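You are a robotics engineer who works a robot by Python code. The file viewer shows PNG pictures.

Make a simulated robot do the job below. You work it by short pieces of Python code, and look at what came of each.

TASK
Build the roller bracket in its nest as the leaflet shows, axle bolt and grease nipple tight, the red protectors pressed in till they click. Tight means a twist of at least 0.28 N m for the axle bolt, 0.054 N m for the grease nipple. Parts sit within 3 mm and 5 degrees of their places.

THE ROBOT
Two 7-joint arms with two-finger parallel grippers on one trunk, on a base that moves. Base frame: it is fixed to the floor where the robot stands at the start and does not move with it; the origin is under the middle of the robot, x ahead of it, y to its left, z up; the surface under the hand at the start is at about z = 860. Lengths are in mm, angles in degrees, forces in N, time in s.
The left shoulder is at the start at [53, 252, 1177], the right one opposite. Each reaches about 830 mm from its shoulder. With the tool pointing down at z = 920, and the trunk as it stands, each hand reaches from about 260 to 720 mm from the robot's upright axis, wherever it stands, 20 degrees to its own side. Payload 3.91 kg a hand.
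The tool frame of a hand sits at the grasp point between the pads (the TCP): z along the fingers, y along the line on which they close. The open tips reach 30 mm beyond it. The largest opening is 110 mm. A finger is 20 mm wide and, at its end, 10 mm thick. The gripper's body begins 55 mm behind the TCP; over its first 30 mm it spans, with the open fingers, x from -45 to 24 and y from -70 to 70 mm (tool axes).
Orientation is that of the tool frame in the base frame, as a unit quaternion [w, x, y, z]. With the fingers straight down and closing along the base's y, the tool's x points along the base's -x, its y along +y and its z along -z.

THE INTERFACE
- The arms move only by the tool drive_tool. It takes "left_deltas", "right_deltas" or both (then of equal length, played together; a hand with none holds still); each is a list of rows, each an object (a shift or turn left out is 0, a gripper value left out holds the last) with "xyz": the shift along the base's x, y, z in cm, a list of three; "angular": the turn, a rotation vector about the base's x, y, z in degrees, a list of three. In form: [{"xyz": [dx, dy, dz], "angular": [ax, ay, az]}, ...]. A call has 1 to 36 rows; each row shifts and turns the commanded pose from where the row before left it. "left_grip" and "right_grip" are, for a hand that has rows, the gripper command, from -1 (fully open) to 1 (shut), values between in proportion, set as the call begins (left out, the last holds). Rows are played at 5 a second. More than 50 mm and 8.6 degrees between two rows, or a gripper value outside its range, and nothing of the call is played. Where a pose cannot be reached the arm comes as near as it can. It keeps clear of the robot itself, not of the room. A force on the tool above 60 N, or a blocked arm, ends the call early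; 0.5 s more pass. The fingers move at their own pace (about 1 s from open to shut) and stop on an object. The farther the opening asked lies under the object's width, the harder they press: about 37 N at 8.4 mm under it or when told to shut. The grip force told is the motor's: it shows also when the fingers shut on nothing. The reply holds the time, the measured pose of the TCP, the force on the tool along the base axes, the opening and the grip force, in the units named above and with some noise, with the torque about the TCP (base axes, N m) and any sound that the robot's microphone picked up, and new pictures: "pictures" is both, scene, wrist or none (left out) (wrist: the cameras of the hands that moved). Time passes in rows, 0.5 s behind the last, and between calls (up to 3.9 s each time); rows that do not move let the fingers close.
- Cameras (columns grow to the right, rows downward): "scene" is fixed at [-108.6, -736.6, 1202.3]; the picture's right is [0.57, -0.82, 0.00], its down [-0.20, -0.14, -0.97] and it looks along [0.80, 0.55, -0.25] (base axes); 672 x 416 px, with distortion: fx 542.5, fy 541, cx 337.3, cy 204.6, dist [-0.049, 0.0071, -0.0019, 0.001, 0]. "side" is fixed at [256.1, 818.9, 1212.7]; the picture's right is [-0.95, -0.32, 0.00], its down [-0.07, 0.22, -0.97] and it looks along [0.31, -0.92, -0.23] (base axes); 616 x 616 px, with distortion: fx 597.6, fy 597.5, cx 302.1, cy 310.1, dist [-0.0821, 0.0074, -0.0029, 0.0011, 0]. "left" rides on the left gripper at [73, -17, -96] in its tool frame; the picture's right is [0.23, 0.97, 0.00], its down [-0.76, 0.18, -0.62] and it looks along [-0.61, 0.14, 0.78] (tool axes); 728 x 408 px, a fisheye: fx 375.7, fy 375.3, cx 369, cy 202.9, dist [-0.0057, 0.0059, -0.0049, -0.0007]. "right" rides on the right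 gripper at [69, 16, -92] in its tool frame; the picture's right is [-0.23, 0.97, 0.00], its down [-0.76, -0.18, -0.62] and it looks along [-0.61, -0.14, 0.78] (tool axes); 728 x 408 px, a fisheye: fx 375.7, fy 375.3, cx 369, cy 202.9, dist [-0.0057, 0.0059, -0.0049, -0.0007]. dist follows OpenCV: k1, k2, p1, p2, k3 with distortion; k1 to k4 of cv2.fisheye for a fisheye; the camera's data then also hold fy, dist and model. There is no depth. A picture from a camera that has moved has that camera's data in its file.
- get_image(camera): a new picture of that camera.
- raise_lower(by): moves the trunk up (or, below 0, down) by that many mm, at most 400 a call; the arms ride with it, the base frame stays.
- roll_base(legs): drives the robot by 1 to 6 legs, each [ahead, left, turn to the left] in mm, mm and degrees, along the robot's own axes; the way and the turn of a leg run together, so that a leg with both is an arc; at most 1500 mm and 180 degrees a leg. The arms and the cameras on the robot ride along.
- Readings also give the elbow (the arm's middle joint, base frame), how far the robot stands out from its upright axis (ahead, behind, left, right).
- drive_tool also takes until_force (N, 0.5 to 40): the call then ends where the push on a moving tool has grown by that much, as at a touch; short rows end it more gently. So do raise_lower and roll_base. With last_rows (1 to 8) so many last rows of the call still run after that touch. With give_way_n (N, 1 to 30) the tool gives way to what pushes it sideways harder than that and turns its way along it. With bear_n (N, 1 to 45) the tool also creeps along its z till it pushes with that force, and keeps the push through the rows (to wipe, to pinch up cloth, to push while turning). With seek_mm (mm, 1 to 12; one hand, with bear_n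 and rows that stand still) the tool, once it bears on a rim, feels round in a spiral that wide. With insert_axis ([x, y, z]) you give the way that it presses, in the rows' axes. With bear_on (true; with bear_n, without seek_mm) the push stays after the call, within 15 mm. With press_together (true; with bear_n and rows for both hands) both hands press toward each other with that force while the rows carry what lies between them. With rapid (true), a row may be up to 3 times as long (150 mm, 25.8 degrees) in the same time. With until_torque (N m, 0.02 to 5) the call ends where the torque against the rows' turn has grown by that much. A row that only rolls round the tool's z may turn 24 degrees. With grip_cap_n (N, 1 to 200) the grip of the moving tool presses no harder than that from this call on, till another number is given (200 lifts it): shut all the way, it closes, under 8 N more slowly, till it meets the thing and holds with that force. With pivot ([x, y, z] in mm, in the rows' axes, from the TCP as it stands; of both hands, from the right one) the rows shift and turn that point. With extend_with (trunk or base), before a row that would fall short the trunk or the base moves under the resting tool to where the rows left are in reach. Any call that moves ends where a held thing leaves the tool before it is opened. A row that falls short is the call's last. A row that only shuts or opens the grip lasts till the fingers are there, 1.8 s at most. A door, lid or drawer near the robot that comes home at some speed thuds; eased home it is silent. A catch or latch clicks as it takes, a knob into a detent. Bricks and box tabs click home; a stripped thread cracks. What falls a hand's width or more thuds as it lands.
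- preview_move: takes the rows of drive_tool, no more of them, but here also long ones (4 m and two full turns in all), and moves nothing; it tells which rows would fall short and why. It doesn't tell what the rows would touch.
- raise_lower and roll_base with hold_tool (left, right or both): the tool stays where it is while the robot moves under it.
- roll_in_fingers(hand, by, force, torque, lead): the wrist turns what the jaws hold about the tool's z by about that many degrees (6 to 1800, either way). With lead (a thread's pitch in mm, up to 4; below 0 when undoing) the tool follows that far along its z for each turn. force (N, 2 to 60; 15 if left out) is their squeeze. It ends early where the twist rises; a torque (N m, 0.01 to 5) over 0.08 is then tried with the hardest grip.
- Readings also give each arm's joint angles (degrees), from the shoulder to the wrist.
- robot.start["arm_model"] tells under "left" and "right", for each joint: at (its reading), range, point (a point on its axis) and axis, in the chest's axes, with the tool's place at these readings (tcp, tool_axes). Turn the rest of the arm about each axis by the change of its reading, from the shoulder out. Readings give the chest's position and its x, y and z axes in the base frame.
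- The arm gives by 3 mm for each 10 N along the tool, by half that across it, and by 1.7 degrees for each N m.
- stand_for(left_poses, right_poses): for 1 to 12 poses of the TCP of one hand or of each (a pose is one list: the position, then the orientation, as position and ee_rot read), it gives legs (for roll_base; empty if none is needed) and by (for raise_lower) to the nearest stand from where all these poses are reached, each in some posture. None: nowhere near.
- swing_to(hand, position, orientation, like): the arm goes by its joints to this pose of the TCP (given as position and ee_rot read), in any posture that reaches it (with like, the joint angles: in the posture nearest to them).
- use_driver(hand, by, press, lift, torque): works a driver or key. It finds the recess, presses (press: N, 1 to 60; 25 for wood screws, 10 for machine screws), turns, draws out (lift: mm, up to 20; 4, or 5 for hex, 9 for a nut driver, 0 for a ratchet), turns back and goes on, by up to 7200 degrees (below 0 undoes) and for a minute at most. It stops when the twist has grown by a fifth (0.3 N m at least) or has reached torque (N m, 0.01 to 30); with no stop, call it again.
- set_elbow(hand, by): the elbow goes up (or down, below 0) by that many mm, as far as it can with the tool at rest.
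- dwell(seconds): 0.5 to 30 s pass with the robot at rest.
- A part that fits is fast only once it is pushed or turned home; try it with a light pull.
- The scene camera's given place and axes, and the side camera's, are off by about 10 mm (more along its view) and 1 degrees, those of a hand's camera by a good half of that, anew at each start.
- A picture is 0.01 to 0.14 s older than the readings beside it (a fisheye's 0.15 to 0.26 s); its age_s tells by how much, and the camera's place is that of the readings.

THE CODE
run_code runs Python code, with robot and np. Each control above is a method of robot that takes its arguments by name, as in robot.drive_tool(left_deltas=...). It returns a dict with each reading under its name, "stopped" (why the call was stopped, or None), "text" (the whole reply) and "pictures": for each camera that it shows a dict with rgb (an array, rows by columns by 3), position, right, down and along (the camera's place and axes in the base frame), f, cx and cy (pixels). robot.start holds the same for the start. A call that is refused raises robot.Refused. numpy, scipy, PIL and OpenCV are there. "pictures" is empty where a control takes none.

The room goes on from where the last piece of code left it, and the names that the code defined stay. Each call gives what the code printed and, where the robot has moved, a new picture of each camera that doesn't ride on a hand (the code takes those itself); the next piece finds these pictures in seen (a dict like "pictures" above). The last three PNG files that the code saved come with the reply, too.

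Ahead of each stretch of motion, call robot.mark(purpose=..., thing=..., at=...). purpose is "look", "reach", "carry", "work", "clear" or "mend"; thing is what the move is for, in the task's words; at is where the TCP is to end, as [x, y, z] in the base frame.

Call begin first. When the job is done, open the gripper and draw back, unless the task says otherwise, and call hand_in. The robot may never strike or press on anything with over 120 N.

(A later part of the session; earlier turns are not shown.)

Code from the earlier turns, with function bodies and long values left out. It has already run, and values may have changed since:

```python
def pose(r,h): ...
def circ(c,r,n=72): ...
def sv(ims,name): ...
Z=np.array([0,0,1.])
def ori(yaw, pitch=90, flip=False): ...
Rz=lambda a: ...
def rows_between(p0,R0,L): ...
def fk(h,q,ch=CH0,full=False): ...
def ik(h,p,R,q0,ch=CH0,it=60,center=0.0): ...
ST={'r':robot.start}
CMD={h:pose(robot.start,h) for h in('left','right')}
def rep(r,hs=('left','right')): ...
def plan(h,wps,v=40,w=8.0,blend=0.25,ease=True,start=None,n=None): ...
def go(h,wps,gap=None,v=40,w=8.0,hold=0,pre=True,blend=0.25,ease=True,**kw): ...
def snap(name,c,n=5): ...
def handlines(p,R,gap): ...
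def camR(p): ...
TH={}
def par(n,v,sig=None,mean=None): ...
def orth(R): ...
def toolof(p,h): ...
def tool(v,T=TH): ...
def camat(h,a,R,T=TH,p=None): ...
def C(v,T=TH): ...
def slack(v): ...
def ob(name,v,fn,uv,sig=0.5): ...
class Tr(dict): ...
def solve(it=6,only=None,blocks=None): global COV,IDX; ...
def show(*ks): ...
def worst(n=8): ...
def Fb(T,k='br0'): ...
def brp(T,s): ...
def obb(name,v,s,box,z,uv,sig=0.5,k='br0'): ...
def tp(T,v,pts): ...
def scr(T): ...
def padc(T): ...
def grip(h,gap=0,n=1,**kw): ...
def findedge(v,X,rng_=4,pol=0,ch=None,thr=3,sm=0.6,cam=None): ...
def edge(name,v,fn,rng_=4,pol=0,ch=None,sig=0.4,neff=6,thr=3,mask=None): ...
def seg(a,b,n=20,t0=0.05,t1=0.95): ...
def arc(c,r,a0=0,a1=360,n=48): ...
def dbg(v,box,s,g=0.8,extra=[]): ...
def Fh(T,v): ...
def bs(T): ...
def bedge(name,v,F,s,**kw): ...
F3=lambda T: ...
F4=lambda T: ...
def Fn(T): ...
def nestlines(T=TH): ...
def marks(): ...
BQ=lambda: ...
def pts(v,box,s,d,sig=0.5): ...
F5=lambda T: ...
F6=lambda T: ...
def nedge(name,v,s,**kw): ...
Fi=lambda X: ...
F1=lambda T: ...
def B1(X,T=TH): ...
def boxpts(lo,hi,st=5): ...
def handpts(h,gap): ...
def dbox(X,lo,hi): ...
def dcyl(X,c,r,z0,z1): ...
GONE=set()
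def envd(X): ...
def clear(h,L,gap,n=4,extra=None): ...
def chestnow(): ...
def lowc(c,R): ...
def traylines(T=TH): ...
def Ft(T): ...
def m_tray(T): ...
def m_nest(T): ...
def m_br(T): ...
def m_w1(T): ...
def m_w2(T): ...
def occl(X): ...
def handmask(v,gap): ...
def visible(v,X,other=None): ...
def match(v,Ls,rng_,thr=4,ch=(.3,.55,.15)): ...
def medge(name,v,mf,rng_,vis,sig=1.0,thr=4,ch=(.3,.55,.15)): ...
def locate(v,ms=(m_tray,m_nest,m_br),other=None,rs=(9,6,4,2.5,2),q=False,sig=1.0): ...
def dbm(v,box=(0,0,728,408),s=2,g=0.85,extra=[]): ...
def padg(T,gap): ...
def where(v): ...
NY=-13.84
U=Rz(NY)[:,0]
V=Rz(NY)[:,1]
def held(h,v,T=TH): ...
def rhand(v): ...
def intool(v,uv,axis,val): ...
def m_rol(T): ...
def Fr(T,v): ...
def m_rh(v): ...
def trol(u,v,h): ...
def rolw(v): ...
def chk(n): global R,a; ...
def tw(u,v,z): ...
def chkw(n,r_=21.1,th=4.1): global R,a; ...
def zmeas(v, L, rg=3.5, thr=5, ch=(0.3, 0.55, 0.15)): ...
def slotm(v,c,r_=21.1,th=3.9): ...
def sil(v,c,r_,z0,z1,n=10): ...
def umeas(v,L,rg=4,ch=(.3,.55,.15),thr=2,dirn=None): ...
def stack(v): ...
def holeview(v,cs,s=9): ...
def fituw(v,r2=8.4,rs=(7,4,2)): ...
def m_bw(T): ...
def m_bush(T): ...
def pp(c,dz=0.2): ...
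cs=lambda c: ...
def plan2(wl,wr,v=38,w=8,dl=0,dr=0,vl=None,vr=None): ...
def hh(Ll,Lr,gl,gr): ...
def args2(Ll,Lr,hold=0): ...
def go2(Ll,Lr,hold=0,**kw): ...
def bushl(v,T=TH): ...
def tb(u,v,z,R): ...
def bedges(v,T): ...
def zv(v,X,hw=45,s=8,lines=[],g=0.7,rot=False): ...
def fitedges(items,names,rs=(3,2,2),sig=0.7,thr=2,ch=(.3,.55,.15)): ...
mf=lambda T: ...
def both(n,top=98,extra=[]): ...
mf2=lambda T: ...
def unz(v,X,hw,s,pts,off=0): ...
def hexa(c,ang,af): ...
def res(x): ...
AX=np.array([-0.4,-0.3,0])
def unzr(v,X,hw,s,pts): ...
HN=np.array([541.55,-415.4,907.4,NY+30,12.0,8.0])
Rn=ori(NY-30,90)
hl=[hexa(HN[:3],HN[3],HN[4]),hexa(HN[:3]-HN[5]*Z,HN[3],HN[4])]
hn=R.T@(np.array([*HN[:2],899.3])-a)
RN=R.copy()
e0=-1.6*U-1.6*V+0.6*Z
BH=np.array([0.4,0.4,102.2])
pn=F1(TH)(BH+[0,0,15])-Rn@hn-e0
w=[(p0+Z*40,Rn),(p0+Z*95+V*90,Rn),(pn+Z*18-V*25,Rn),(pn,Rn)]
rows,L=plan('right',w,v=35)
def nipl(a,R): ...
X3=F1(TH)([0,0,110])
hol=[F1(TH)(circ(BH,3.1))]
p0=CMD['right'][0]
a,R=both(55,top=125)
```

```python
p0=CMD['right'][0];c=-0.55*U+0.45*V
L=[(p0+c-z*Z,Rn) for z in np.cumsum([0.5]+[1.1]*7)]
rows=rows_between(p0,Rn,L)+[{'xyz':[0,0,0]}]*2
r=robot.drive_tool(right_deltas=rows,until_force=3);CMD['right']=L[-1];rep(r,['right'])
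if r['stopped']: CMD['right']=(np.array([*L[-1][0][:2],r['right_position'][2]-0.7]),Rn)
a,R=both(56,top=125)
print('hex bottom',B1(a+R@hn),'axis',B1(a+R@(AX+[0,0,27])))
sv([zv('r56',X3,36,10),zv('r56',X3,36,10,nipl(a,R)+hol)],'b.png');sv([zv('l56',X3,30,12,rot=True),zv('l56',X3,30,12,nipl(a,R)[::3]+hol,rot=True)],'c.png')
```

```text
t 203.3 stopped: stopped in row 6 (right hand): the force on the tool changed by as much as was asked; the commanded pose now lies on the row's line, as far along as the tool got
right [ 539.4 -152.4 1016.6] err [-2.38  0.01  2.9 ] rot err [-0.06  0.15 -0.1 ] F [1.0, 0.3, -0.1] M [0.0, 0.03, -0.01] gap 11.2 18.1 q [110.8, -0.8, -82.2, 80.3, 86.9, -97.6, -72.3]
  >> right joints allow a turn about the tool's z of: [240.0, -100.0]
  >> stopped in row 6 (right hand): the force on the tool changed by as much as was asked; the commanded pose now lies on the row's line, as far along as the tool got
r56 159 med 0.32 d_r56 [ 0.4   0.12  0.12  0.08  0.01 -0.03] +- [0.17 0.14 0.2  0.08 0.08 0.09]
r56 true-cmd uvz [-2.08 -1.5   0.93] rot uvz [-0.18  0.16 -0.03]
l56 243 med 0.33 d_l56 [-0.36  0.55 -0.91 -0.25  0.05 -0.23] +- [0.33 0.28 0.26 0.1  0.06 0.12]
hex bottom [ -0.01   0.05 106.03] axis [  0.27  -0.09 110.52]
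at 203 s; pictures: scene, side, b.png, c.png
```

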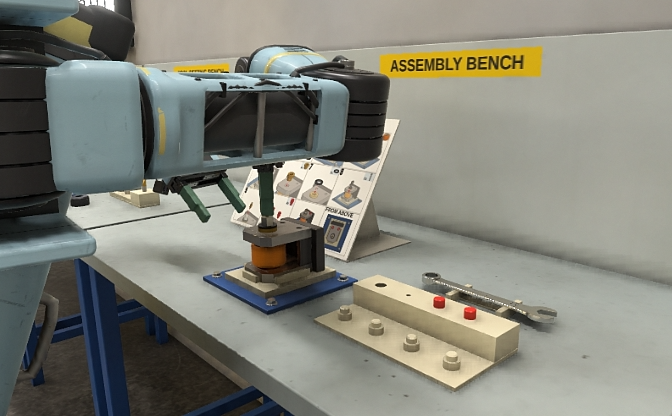

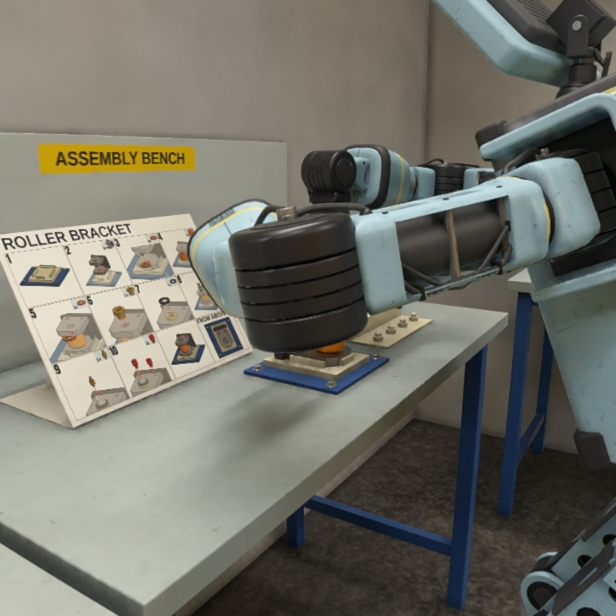

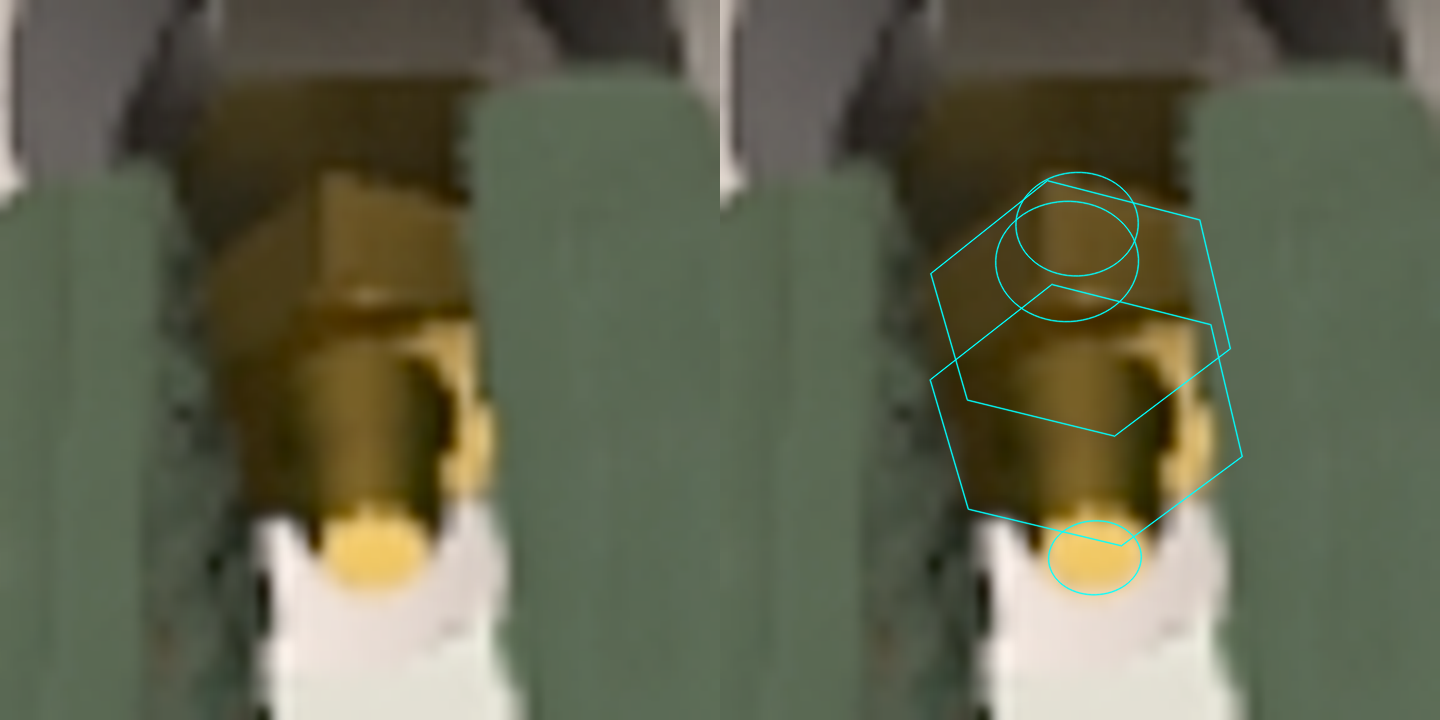

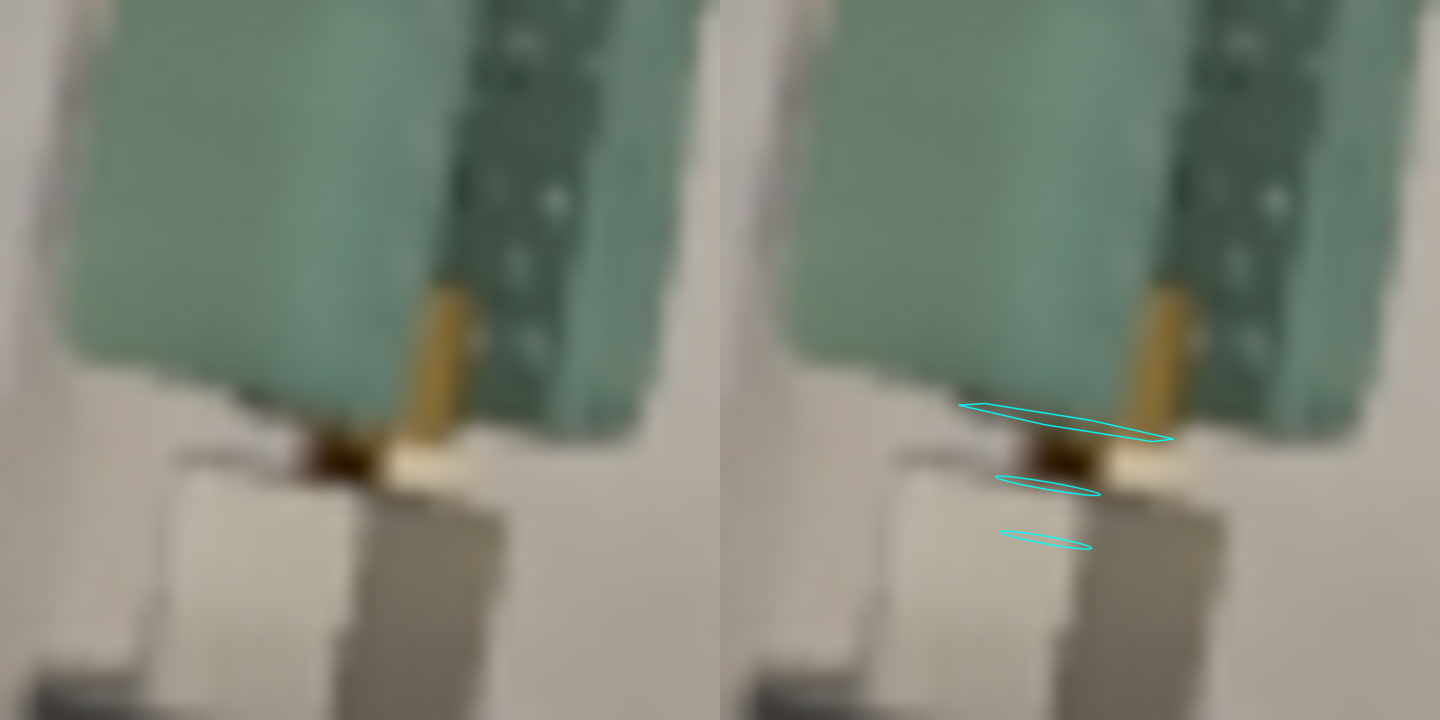

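```python
robot.mark(purpose='work',thing='grease nipple',at=list(map(float,CMD['right'][0]-3*Z)))
r=robot.roll_in_fingers(hand='right',by=720,force=10,torque=0.08,lead=0.8);rep(r,['right'])
CMD['right']=pose(r,'right')
a,R=both(57,top=122)
print('axis at tips',B1(a+R@(AX+[0,0,30])))
sv([dbm('r57',s=1),dbm('l57',s=1)],'a.png')
sv([zv('r57',X3,36,10,[F1(TH)(circ(BH+[0,0,17.5+z],1.8)) for z in(0,4)]),zv('l57',X3,30,12,rot=True)],'b.png')
```

```text
t 228.4 stopped: None
right [ 539.2 -152.1 1015.6] err [-2.58  0.31 -0.3 ] rot err [  0.7    0.3  179.28] F [-0.3, 1.1, -0.2] M [0.0, 0.02, -0.02] gap 19.0 0.1 q [94.6, -6.2, -61.7, 80.0, 65.1, -115.2, 103.6]
  >> left_mean force: [-0.1, 0.4, -0.32]
  >> right_mean force: [-0.18, 0.07, 0.18]
  >> fingers rolled: 720.0
  >> strokes: 5
r57 312 med 0.2 d_r57 [ 1.39 -0.57  0.51 -0.12 -0.04 -0.06] +- [0.16 0.11 0.22 0.05 0.09 0.04]
r57 true-cmd uvz [-0.01  0.08  0.03] rot uvz [ 0.01 -0.1  -0.04]
l57 236 med 0.28 d_l57 [-0.21  0.64  0.02 -0.18  0.03 -0.15] +- [0.33 0.28 0.26 0.1  0.06 0.12]
axis at tips [  0.06   0.18 106.32]
at 228 s; pictures: scene, side, a.png, b.png
```

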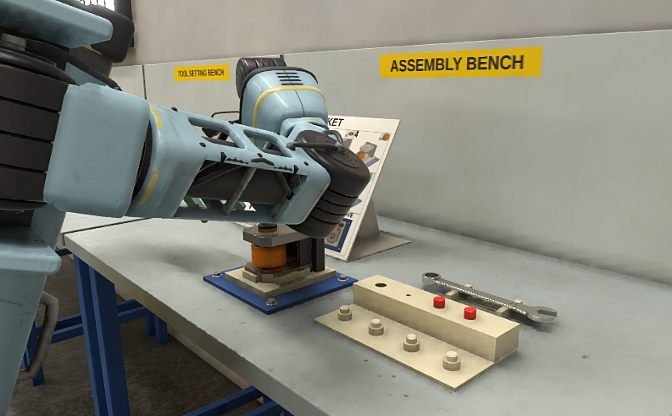

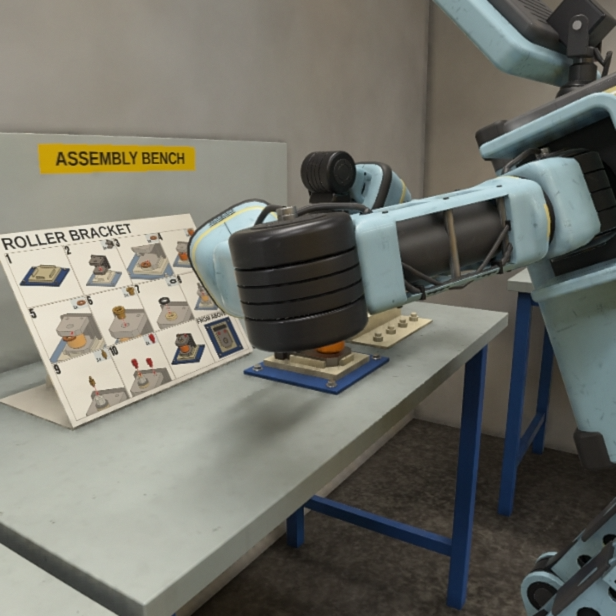

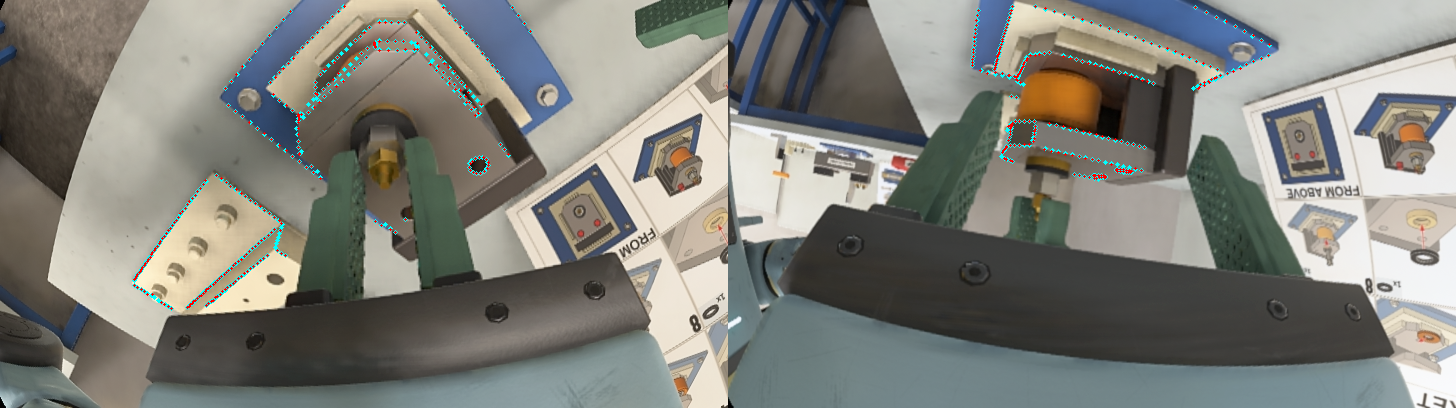

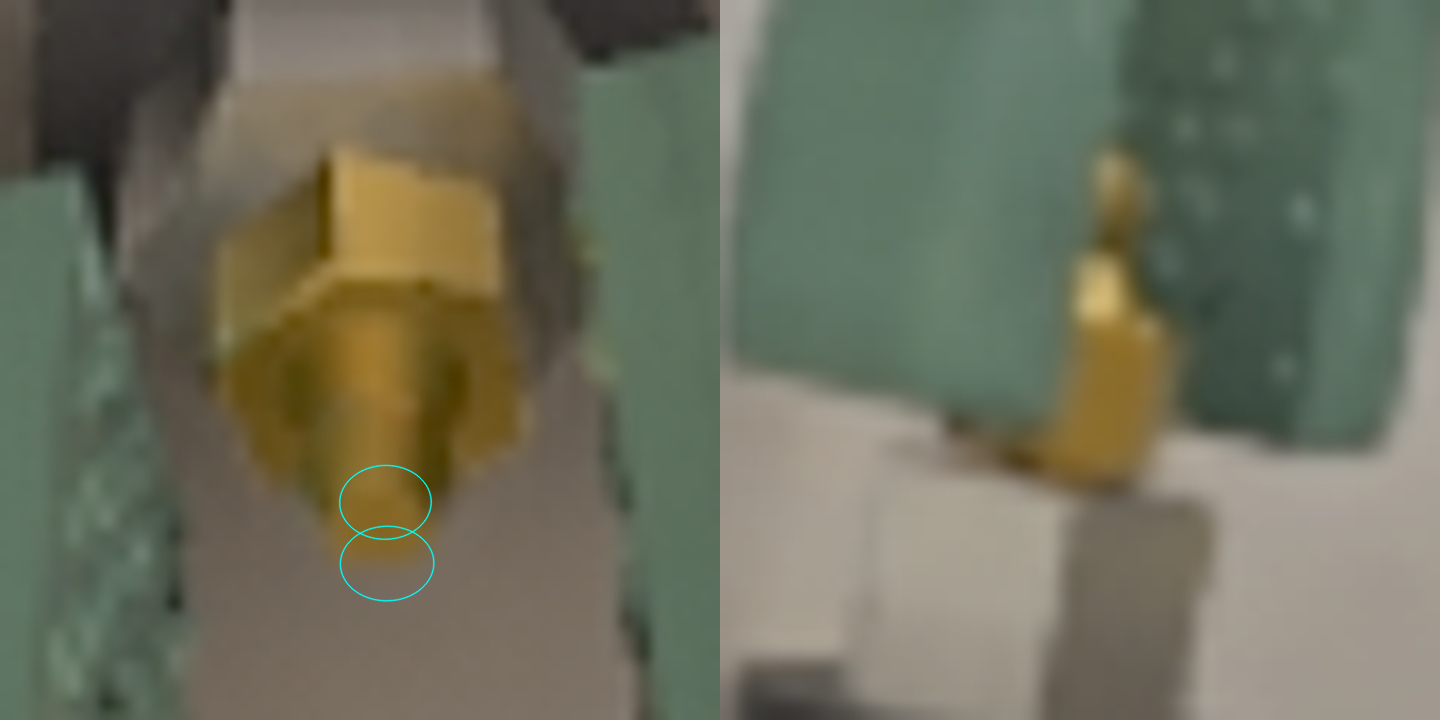

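```python
r=robot.roll_in_fingers(hand='right',by=900,force=12,torque=0.08,lead=1.25);rep(r,['right'])
CMD['right']=pose(r,'right')
a,R=both(58,top=122)
print('axis at tips',B1(a+R@(AX+[0,0,30])),'yaw',np.degrees(np.arctan2(R[1,0],R[0,0])))
sv([dbm('r58',s=1),dbm('l58',s=1)],'a.png')
sv([zv('r58',X3,36,10,[F1(TH)(circ(BH+[0,0,17.5+z],1.8)) for z in(0,)]),zv('l58',X3,30,12,rot=True)],'b.png')
```

```text
t 250.7 stopped: the twist at the wrist rose to the torque asked for
right [ 540.2 -152.2 1015.4] err [ 1.  -0.1 -0.2] rot err [ 0.21 -0.18 70.22] F [-0.6, 0.4, -0.2] M [-0.01, -0.01, 0.01] gap 19.0 0.1 q [97.2, -4.6, -65.4, 80.4, 69.1, -111.9, 34.9]
  >> left_mean force: [-0.39, 0.03, 0.28]
  >> right_mean force: [-0.11, -0.21, 0.18]
  >> fingers rolled: 346.0
  >> strokes: 4
r58 317 med 0.23 d_r58 [ 0.55  0.58  0.27 -0.3  -0.17 -0.11] +- [0.15 0.11 0.17 0.05 0.09 0.04]
r58 true-cmd uvz [-1.58 -0.08 -0.8 ] rot uvz [-0.18  0.14 -0.13]
l58 244 med 0.3 d_l58 [-0.16  0.33 -0.81 -0.19  0.16 -0.24] +- [0.33 0.28 0.26 0.1  0.06 0.12]
axis at tips [ -0.07   0.59 105.29] yaw -154.47503335968364
at 251 s; pictures: scene, side, a.png, b.png
```

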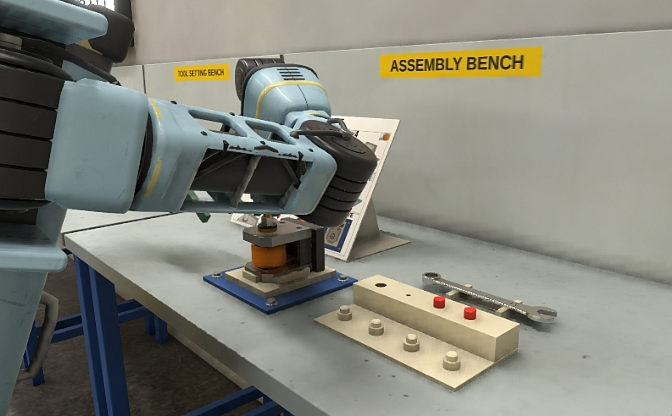

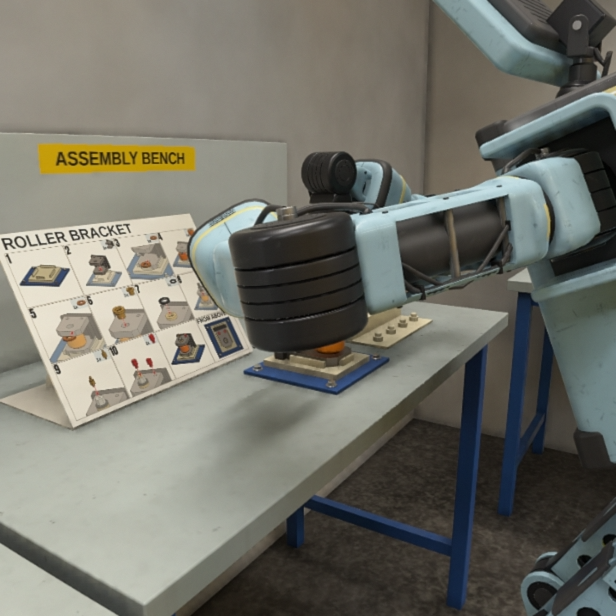

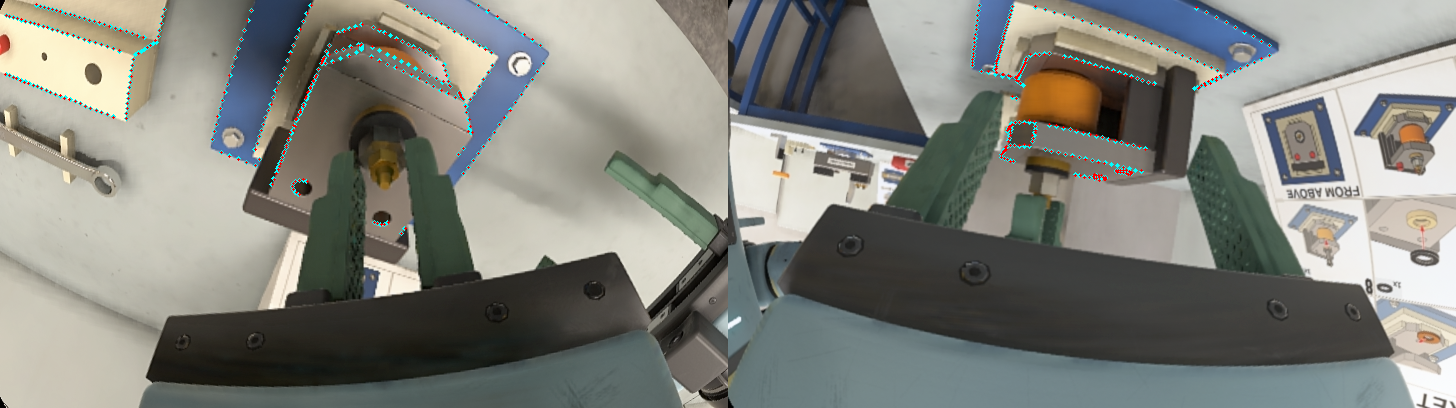

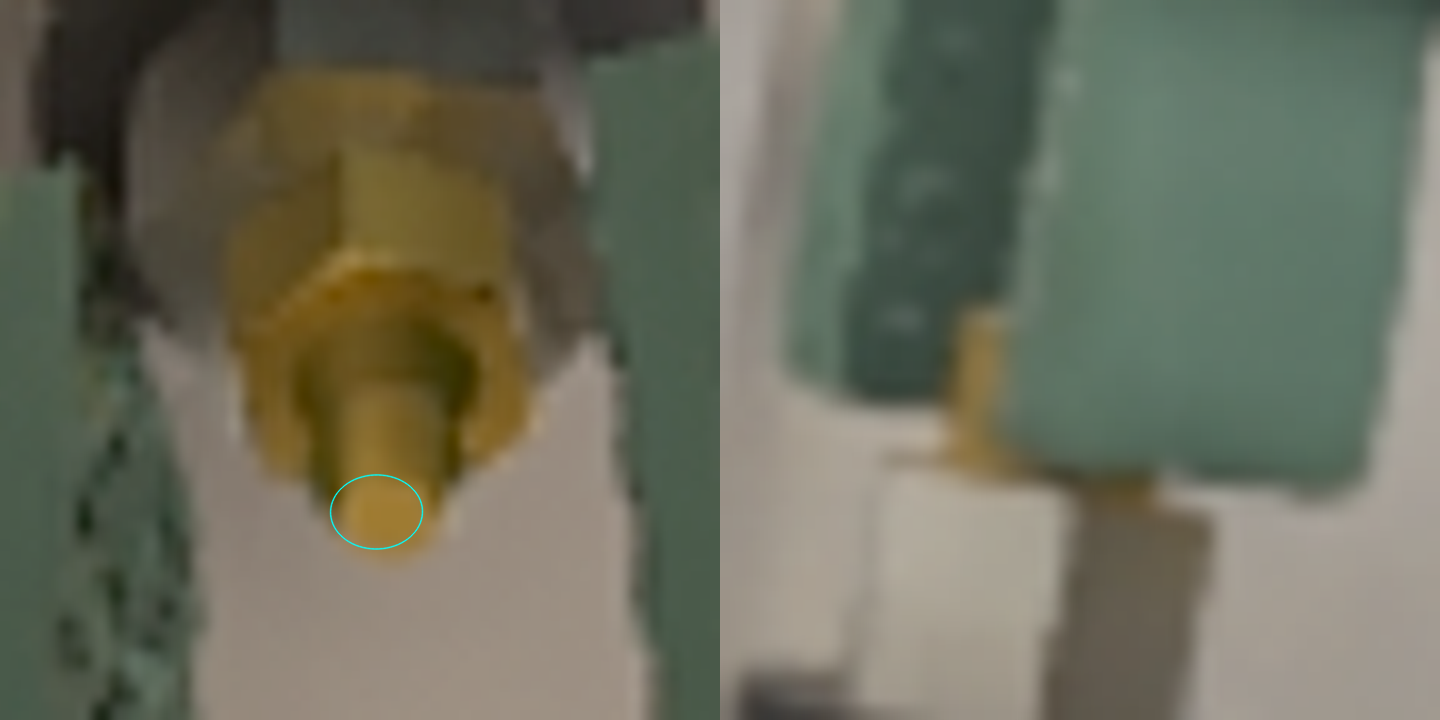

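```python
def cyl_sil(v,T,c,rad,h,ch=0.0):
    d=C(v,T)['position']-c;az=np.degrees(np.arctan2(d[1],d[0]))
    return [arc(c-h*Z,rad,az-80,az+80,20),arc(c-ch*Z,rad,az+100,az+260,20)]
par('prs',[7.8,11.8],[.4,.5]);its=[]
for k,vv in(('r1',-145),('r2',-195)):
    par('p'+k,TH['kFL']+25.05*U+vv*V+11.9*Z,[1,1,.3])
    for v in(['r46','r52','r53','r9','r50','l36'] if k=='r1' else['r46','r45','r9','r50']):
        its.append((v,lambda T,v=v,k=k:cyl_sil(v,T,T['p'+k],*T['prs'],0.5)))
fitedges(its,['pr1','pr2','prs'],ch=(0,.7,.3))
for k in('r1','r2'): print((TH['p'+k]-TH['kFL'])@Rz(NY));TH[k]=TH['p'+k].copy()
sv([zv(v,np.vstack(mf(TH)).mean(0),30,5,mf(TH),0.9) for v,mf in[its[i] for i in(0,2,5,6,8)]],'a.png')
Rp=ori(-154.5,90);p0,R0=CMD['right'];e0=-1.0*U-0.2*V-0.3*Z
gp=lambda k:np.array([*TH[k][:2],899.1+3.8+30.2])-Rp@AX
w=[(p0+Z*34,Rp),(gp('r1')-e0+Z*95+V*60,Rp),(gp('r1')-e0+Z*40,Rp),(gp('r1')-e0+Z*10,Rp)]
rows,L=plan('right',w);print(len(rows),clear('right',L,30,5));print([B1(l[0]+30*l[1][:,2]).round(0) for l in L[:5]])
print(robot.preview_move(right_deltas=rows)['text'])
q=np.array(ST['r']['right_joint angles']);print(fk('right',q,chestnow(),True)[2].round(0))
for k in('r1','r2'):
    qq=ik('right',gp(k),Rp,q,chestnow());print(qq[:3],fk('right',qq[0],chestnow(),True)[2][3:].round(0))
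```

```text
r46 40 0.15  r52 40 0.56  r53 40 0.29  r9 40 0.29  r50 40 0.43  l36 40 0.42  r46 40 0.15  r45 40 0.28  r9 40 0.15  r50 40 0.43
pr1 [ 528.62 -468.95  910.72] +- [0.04 0.04 0.08]
pr2 [ 516.56 -517.65  910.65] +- [0.08 0.12 0.14]
prs [ 7.81 11.78] +- [0.04 0.13]
[  25.27 -144.85   11.78]
[  25.21 -195.03   11.7 ]
13 [(('fing', 'r1'), (7.3, 12)), (('fing', 'tray'), (14.5, 12)), (('fing', 'r2'), (18.4, 12)), (('fing', 'upper'), (40.5, 0)), (('fing', 'back'), (42.9, 0))]
[array([  1.,   1., 118.]), array([  2.,  -5., 137.]), array([ 11., -37., 137.]), array([ 20., -73., 134.]), array([  30., -108.,  131.])]
every row is in reach
[[  71. -282. 1177.]
 [  50. -349. 1177.]
 [ 144. -369. 1150.]
 [ 373. -391. 1101.]
 [ 444. -322. 1127.]
 [ 540. -153. 1205.]
 [ 540. -153. 1150.]]
(array([  87.12,   36.04,  -60.95,   89.92,   69.09, -102.49,    3.83]), np.float64(9.236619953160343e-05), np.float64(12.51182634142502)) [[ 251. -592. 1067.]
 [ 350. -569. 1078.]
 [ 528. -469. 1123.]
 [ 528. -469. 1068.]]
(array([  86.28,   41.38,  -59.34,   89.15,   69.95, -101.52,   -2.04]), np.float64(0.0011633519182358404), np.float64(13.480806221162766)) [[ 227. -612. 1072.]
 [ 328. -599. 1081.]
 [ 516. -518. 1123.]
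 [ 516. -518. 1068.]]
at 251 s; pictures: scene, side, a.png
```

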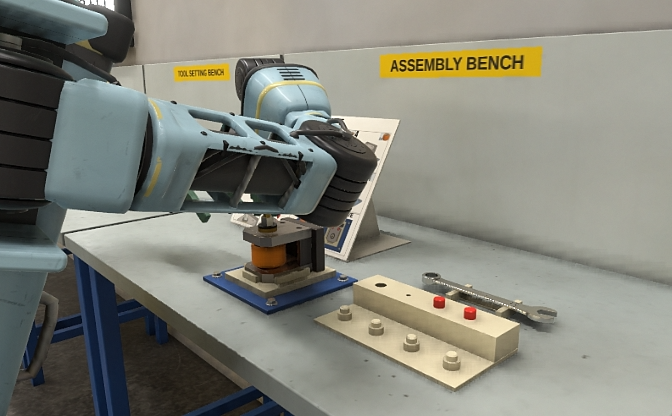

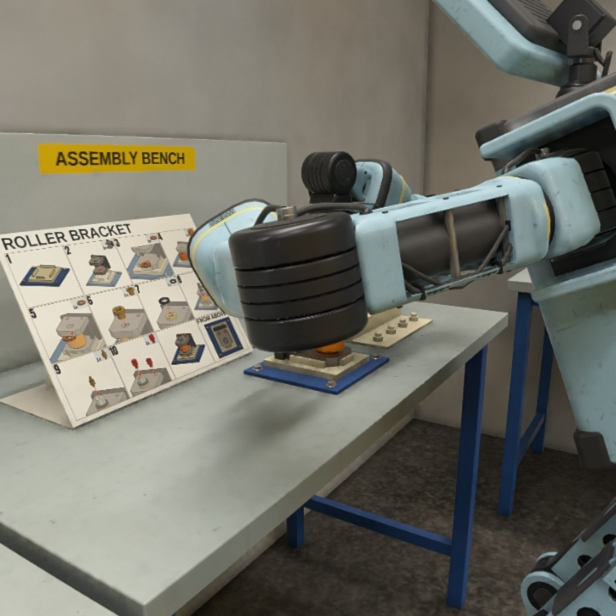

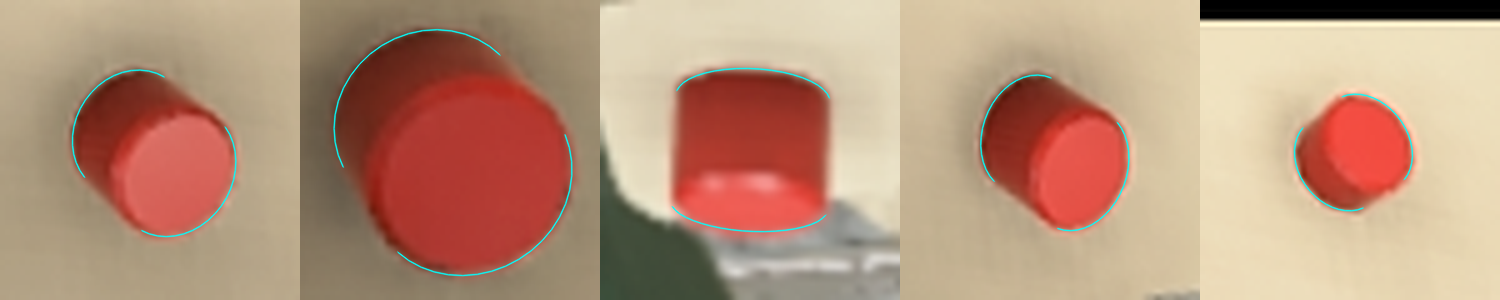

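```python
e0=-1.3*U-0.2*V+0.2*Z
w=[(p0+Z*38,Rp),(gp('r1')-e0+Z*95+V*60,Rp),(gp('r1')-e0+Z*36,Rp),(gp('r1')-e0,Rp)]
robot.mark(purpose='reach',thing='red protector',at=list(map(float,gp('r1'))))
r=go('right',w,gap=28,hold=3)
snap('r59','right');snap('l59','left')
locate('r59');a,R=where('r59');print('tcp-goal uvz',(a-gp('r1'))@Rz(NY),'tool',(a-gp('r1'))@R)
locate('l59',other=rhand('r59')+[F1(TH)(np.vstack([circ([0,0,78],16),circ([0,0,122],16)]))])
sv([dbm('r59',s=1),zv('r59',TH['r1'],45,6,cyl_sil('r59',TH,TH['r1'],7.8,11.8,.5),0.9)],'a.png');sv([zv('l59',F1(TH)([0,0,100]),40,10,[],rot=True)],'b.png')
```

```text
t 254.0 stopped: None
right [ 528.3 -470.5  932.5] err [-1.14 -1.53 -0.4 ] rot err [-0.11 -0.03  0.27] F [-0.3, 0.6, 0.9] M [0.01, -0.03, 0.02] gap 28.0 0.0 q [101.5, 39.9, -82.6, 89.7, 81.4, -90.1, 6.6]
  >> left_mean force: [-0.11, 0.3, 0.4]
  >> right_mean force: [0.07, 0.07, 0.21]
  >> right joints allow a turn about the tool's z of: [170.0, -170.0]
r59 186 med 0.19 d_r59 [ 0.65  0.7   0.99 -0.09  0.01 -0.09] +- [0.13 0.22 0.21 0.08 0.12 0.05]
r59 true-cmd uvz [-1.68 -1.53 -1.09] rot uvz [-0.13  0.13  0.16]
tcp-goal uvz [-0.38 -1.33 -1.29] tool [ 1.14 -0.79  1.29]
l59 237 med 0.34 d_l59 [-0.12  0.31 -0.15 -0.    0.16 -0.22] +- [0.33 0.28 0.26 0.1  0.06 0.12]
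at 254 s; pictures: scene, side, a.png, b.png
```

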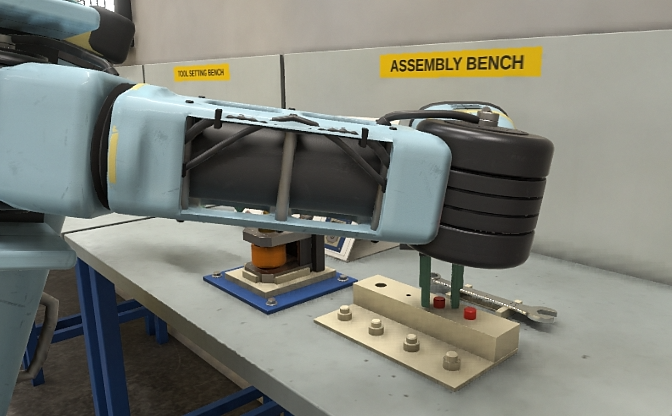

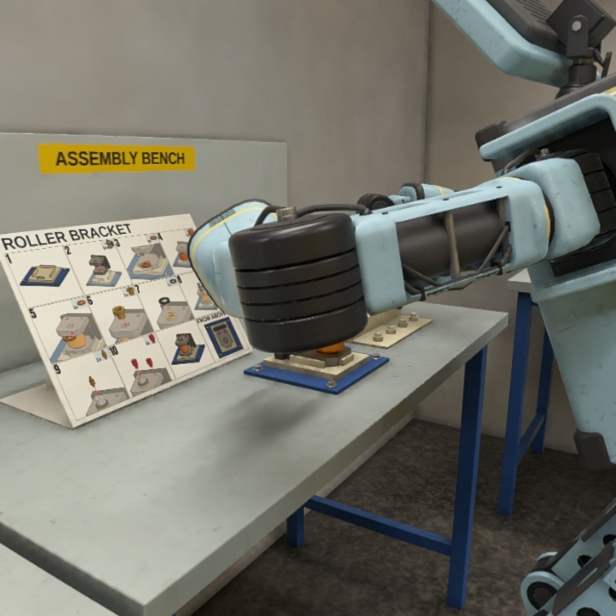

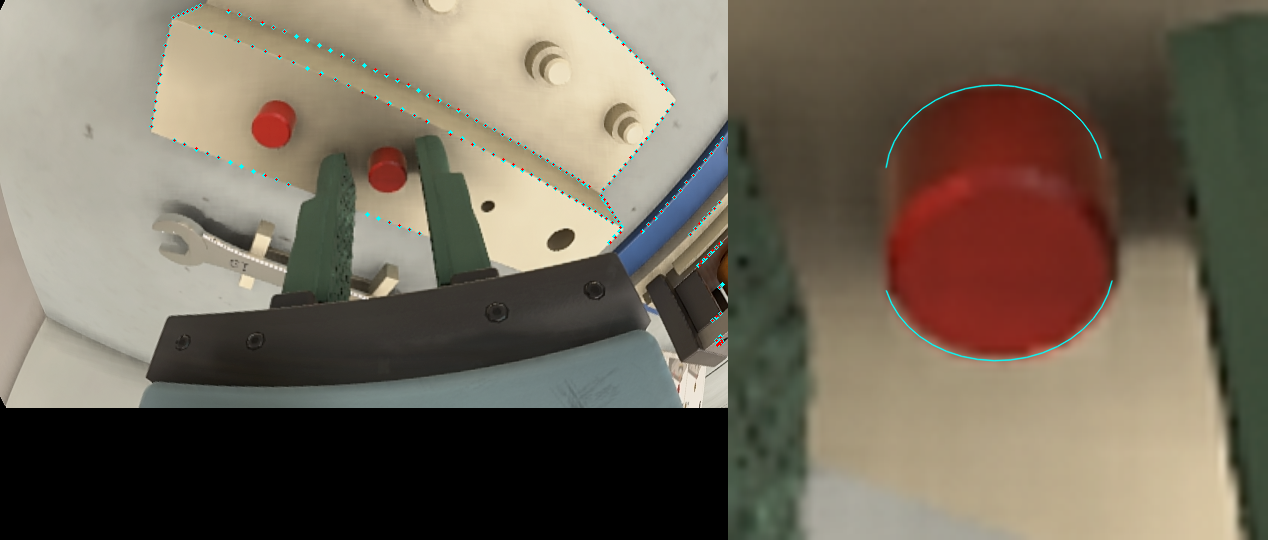

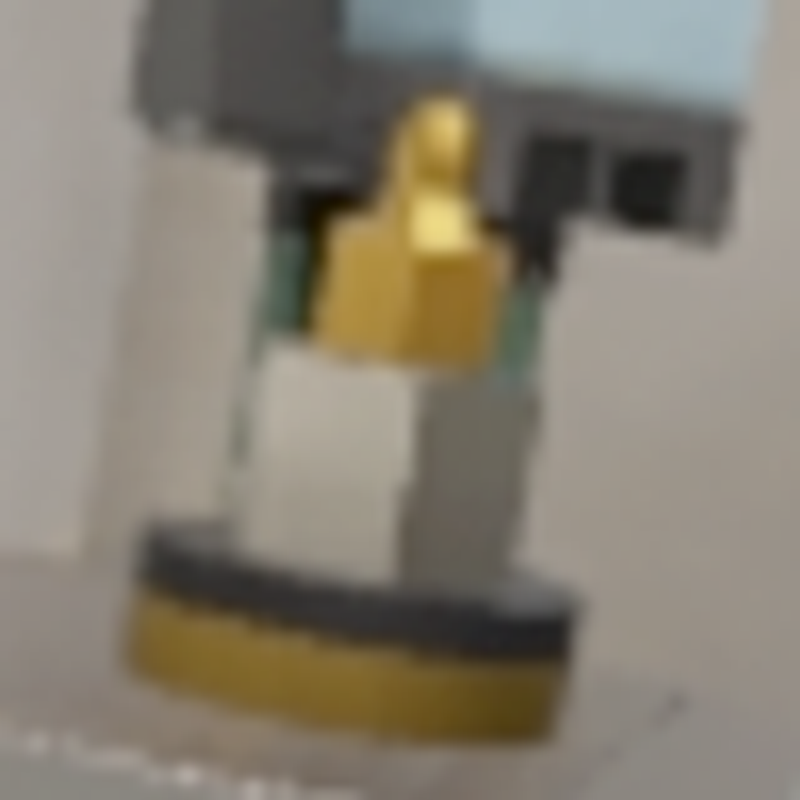

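```python
r=grip('right',0,2,grip_cap_n=200)
snap('r60','right');locate('r60');a,R=where('r60')
assert 13<r['right_finger_gap']<17
GONE.add('r1');hp=R.T@(np.array([*TH['r1'][:2],899.0])-a);hp[1]=-0.3;RP=R.copy();print(hp)
def prl(a,R): return [(l@RP+hp)@R.T+a for l in(circ([0,0,0],7.9),circ([0,0,11.3],7.9),circ([0,0,-10],4.7))]
im0=zv('r60',a+R@hp,36,10,prl(a,R)[:2],0.9)
p0=CMD['right'][0];e0=-1.8*U-0.6*V-0.8*Z
PH=np.array([48.0,24.0,78.4]);pp=F1(TH)(PH+[0,0,19])-Rp@hp-e0
w=[(p0+Z*40,Rp),(p0+Z*95+V*100+U*5,Rp),(pp+Z*22-V*40+U*3,Rp),(pp,Rp)]
rows,L=plan('right',w,v=35);print(len(rows),[B1(l[0]+l[1]@hp).round(0) for l in L[-7:]],[(l[0]-p0).round(1) for l in L[:3]])
robot.mark(purpose='carry',thing='red protector',at=list(map(float,pp-Z*15)))
r=go('right',w,v=35,hold=3)
prx=[F1(TH)(np.vstack([circ(PH+[0,0,8],6),circ(PH+[0,0,32],9)]))]
a,R=both(61,top=122,extra=prx)
print('head bottom',B1(a+R@hp)-PH)
X4=F1(TH)(PH+[0,0,10]);hol=[F1(TH)(circ(PH,5.05))]
sv([dbm('r61',s=1),im0[::2,::2]],'a.png')
sv([zv('r61',X4,36,10),zv('r61',X4,36,10,prl(a,R)+hol)],'b.png');sv([zv('l61',X4,30,12,rot=True),zv('l61',X4,30,12,prl(a,R)[::2]+hol,rot=True)],'c.png')
```

```text
t 254.8 stopped: None
right [ 528.2 -470.4  932.6] err [-1.24 -1.43 -0.3 ] rot err [-0.11 -0.03  0.27] F [0.2, 0.2, -0.6] M [0.06, 0.01, -0.02] gap 14.5 37.2 q [101.5, 39.9, -82.6, 89.7, 81.4, -90.1, 6.6]
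  >> left_mean force: [0.27, -0.01, 0.08]
  >> right_mean force: [-0.27, 0.41, -0.15]
  >> right joints allow a turn about the tool's z of: [170.0, -170.0]
r60 188 med 0.2 d_r60 [ 0.72  1.13  1.1  -0.18  0.02 -0.15] +- [0.13 0.21 0.2  0.07 0.12 0.05]
r60 true-cmd uvz [-1.84 -1.09 -0.88] rot uvz [-0.2   0.14  0.1 ]
[-1.52 -0.3  33.01]
14 [array([  65., -133.,  117.]), array([  62., -101.,  118.]), array([ 58., -68., 119.]), array([ 55., -35., 120.]), array([ 52.,  -4., 113.]), array([ 51.,  15., 103.]), array([50., 25., 98.])] [array([ 0. ,  0. , 10.9]), array([ 0.5,  1.7, 31.8]), array([ 6.5, 21.6, 52.4])]
t 258.3 stopped: None
right [ 589.5 -141.8 1008.8] err [-2.25 -0.55 -1.72] rot err [ 0.   -0.    0.27] F [-0.6, 0.4, -0.3] M [0.0, -0.03, -0.01] gap 14.4 37.5 q [110.7, -8.3, -82.3, 62.5, 84.6, -96.2, 27.7]
  >> left_mean force: [-0.03, 0.1, 0.1]
  >> right_mean force: [0.22, 0.22, 0.22]
  >> right joints allow a turn about the tool's z of: [140.0, -200.0]
r61 121 med 0.11 d_r61 [-0.31  0.51 -0.02 -0.08  0.13 -0.01] +- [0.24 0.12 0.2  0.06 0.2  0.08]
r61 true-cmd uvz [-2.59 -0.54 -1.79] rot uvz [-0.12  0.23  0.29]
l61 243 med 0.31 d_l61 [-0.35  0.24 -0.64 -0.11  0.13 -0.23] +- [0.33 0.28 0.26 0.1  0.06 0.12]
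head bottom [-0.93 -0.   18.  ]
at 258 s; pictures: scene, side, a.png, b.png, c.png
```

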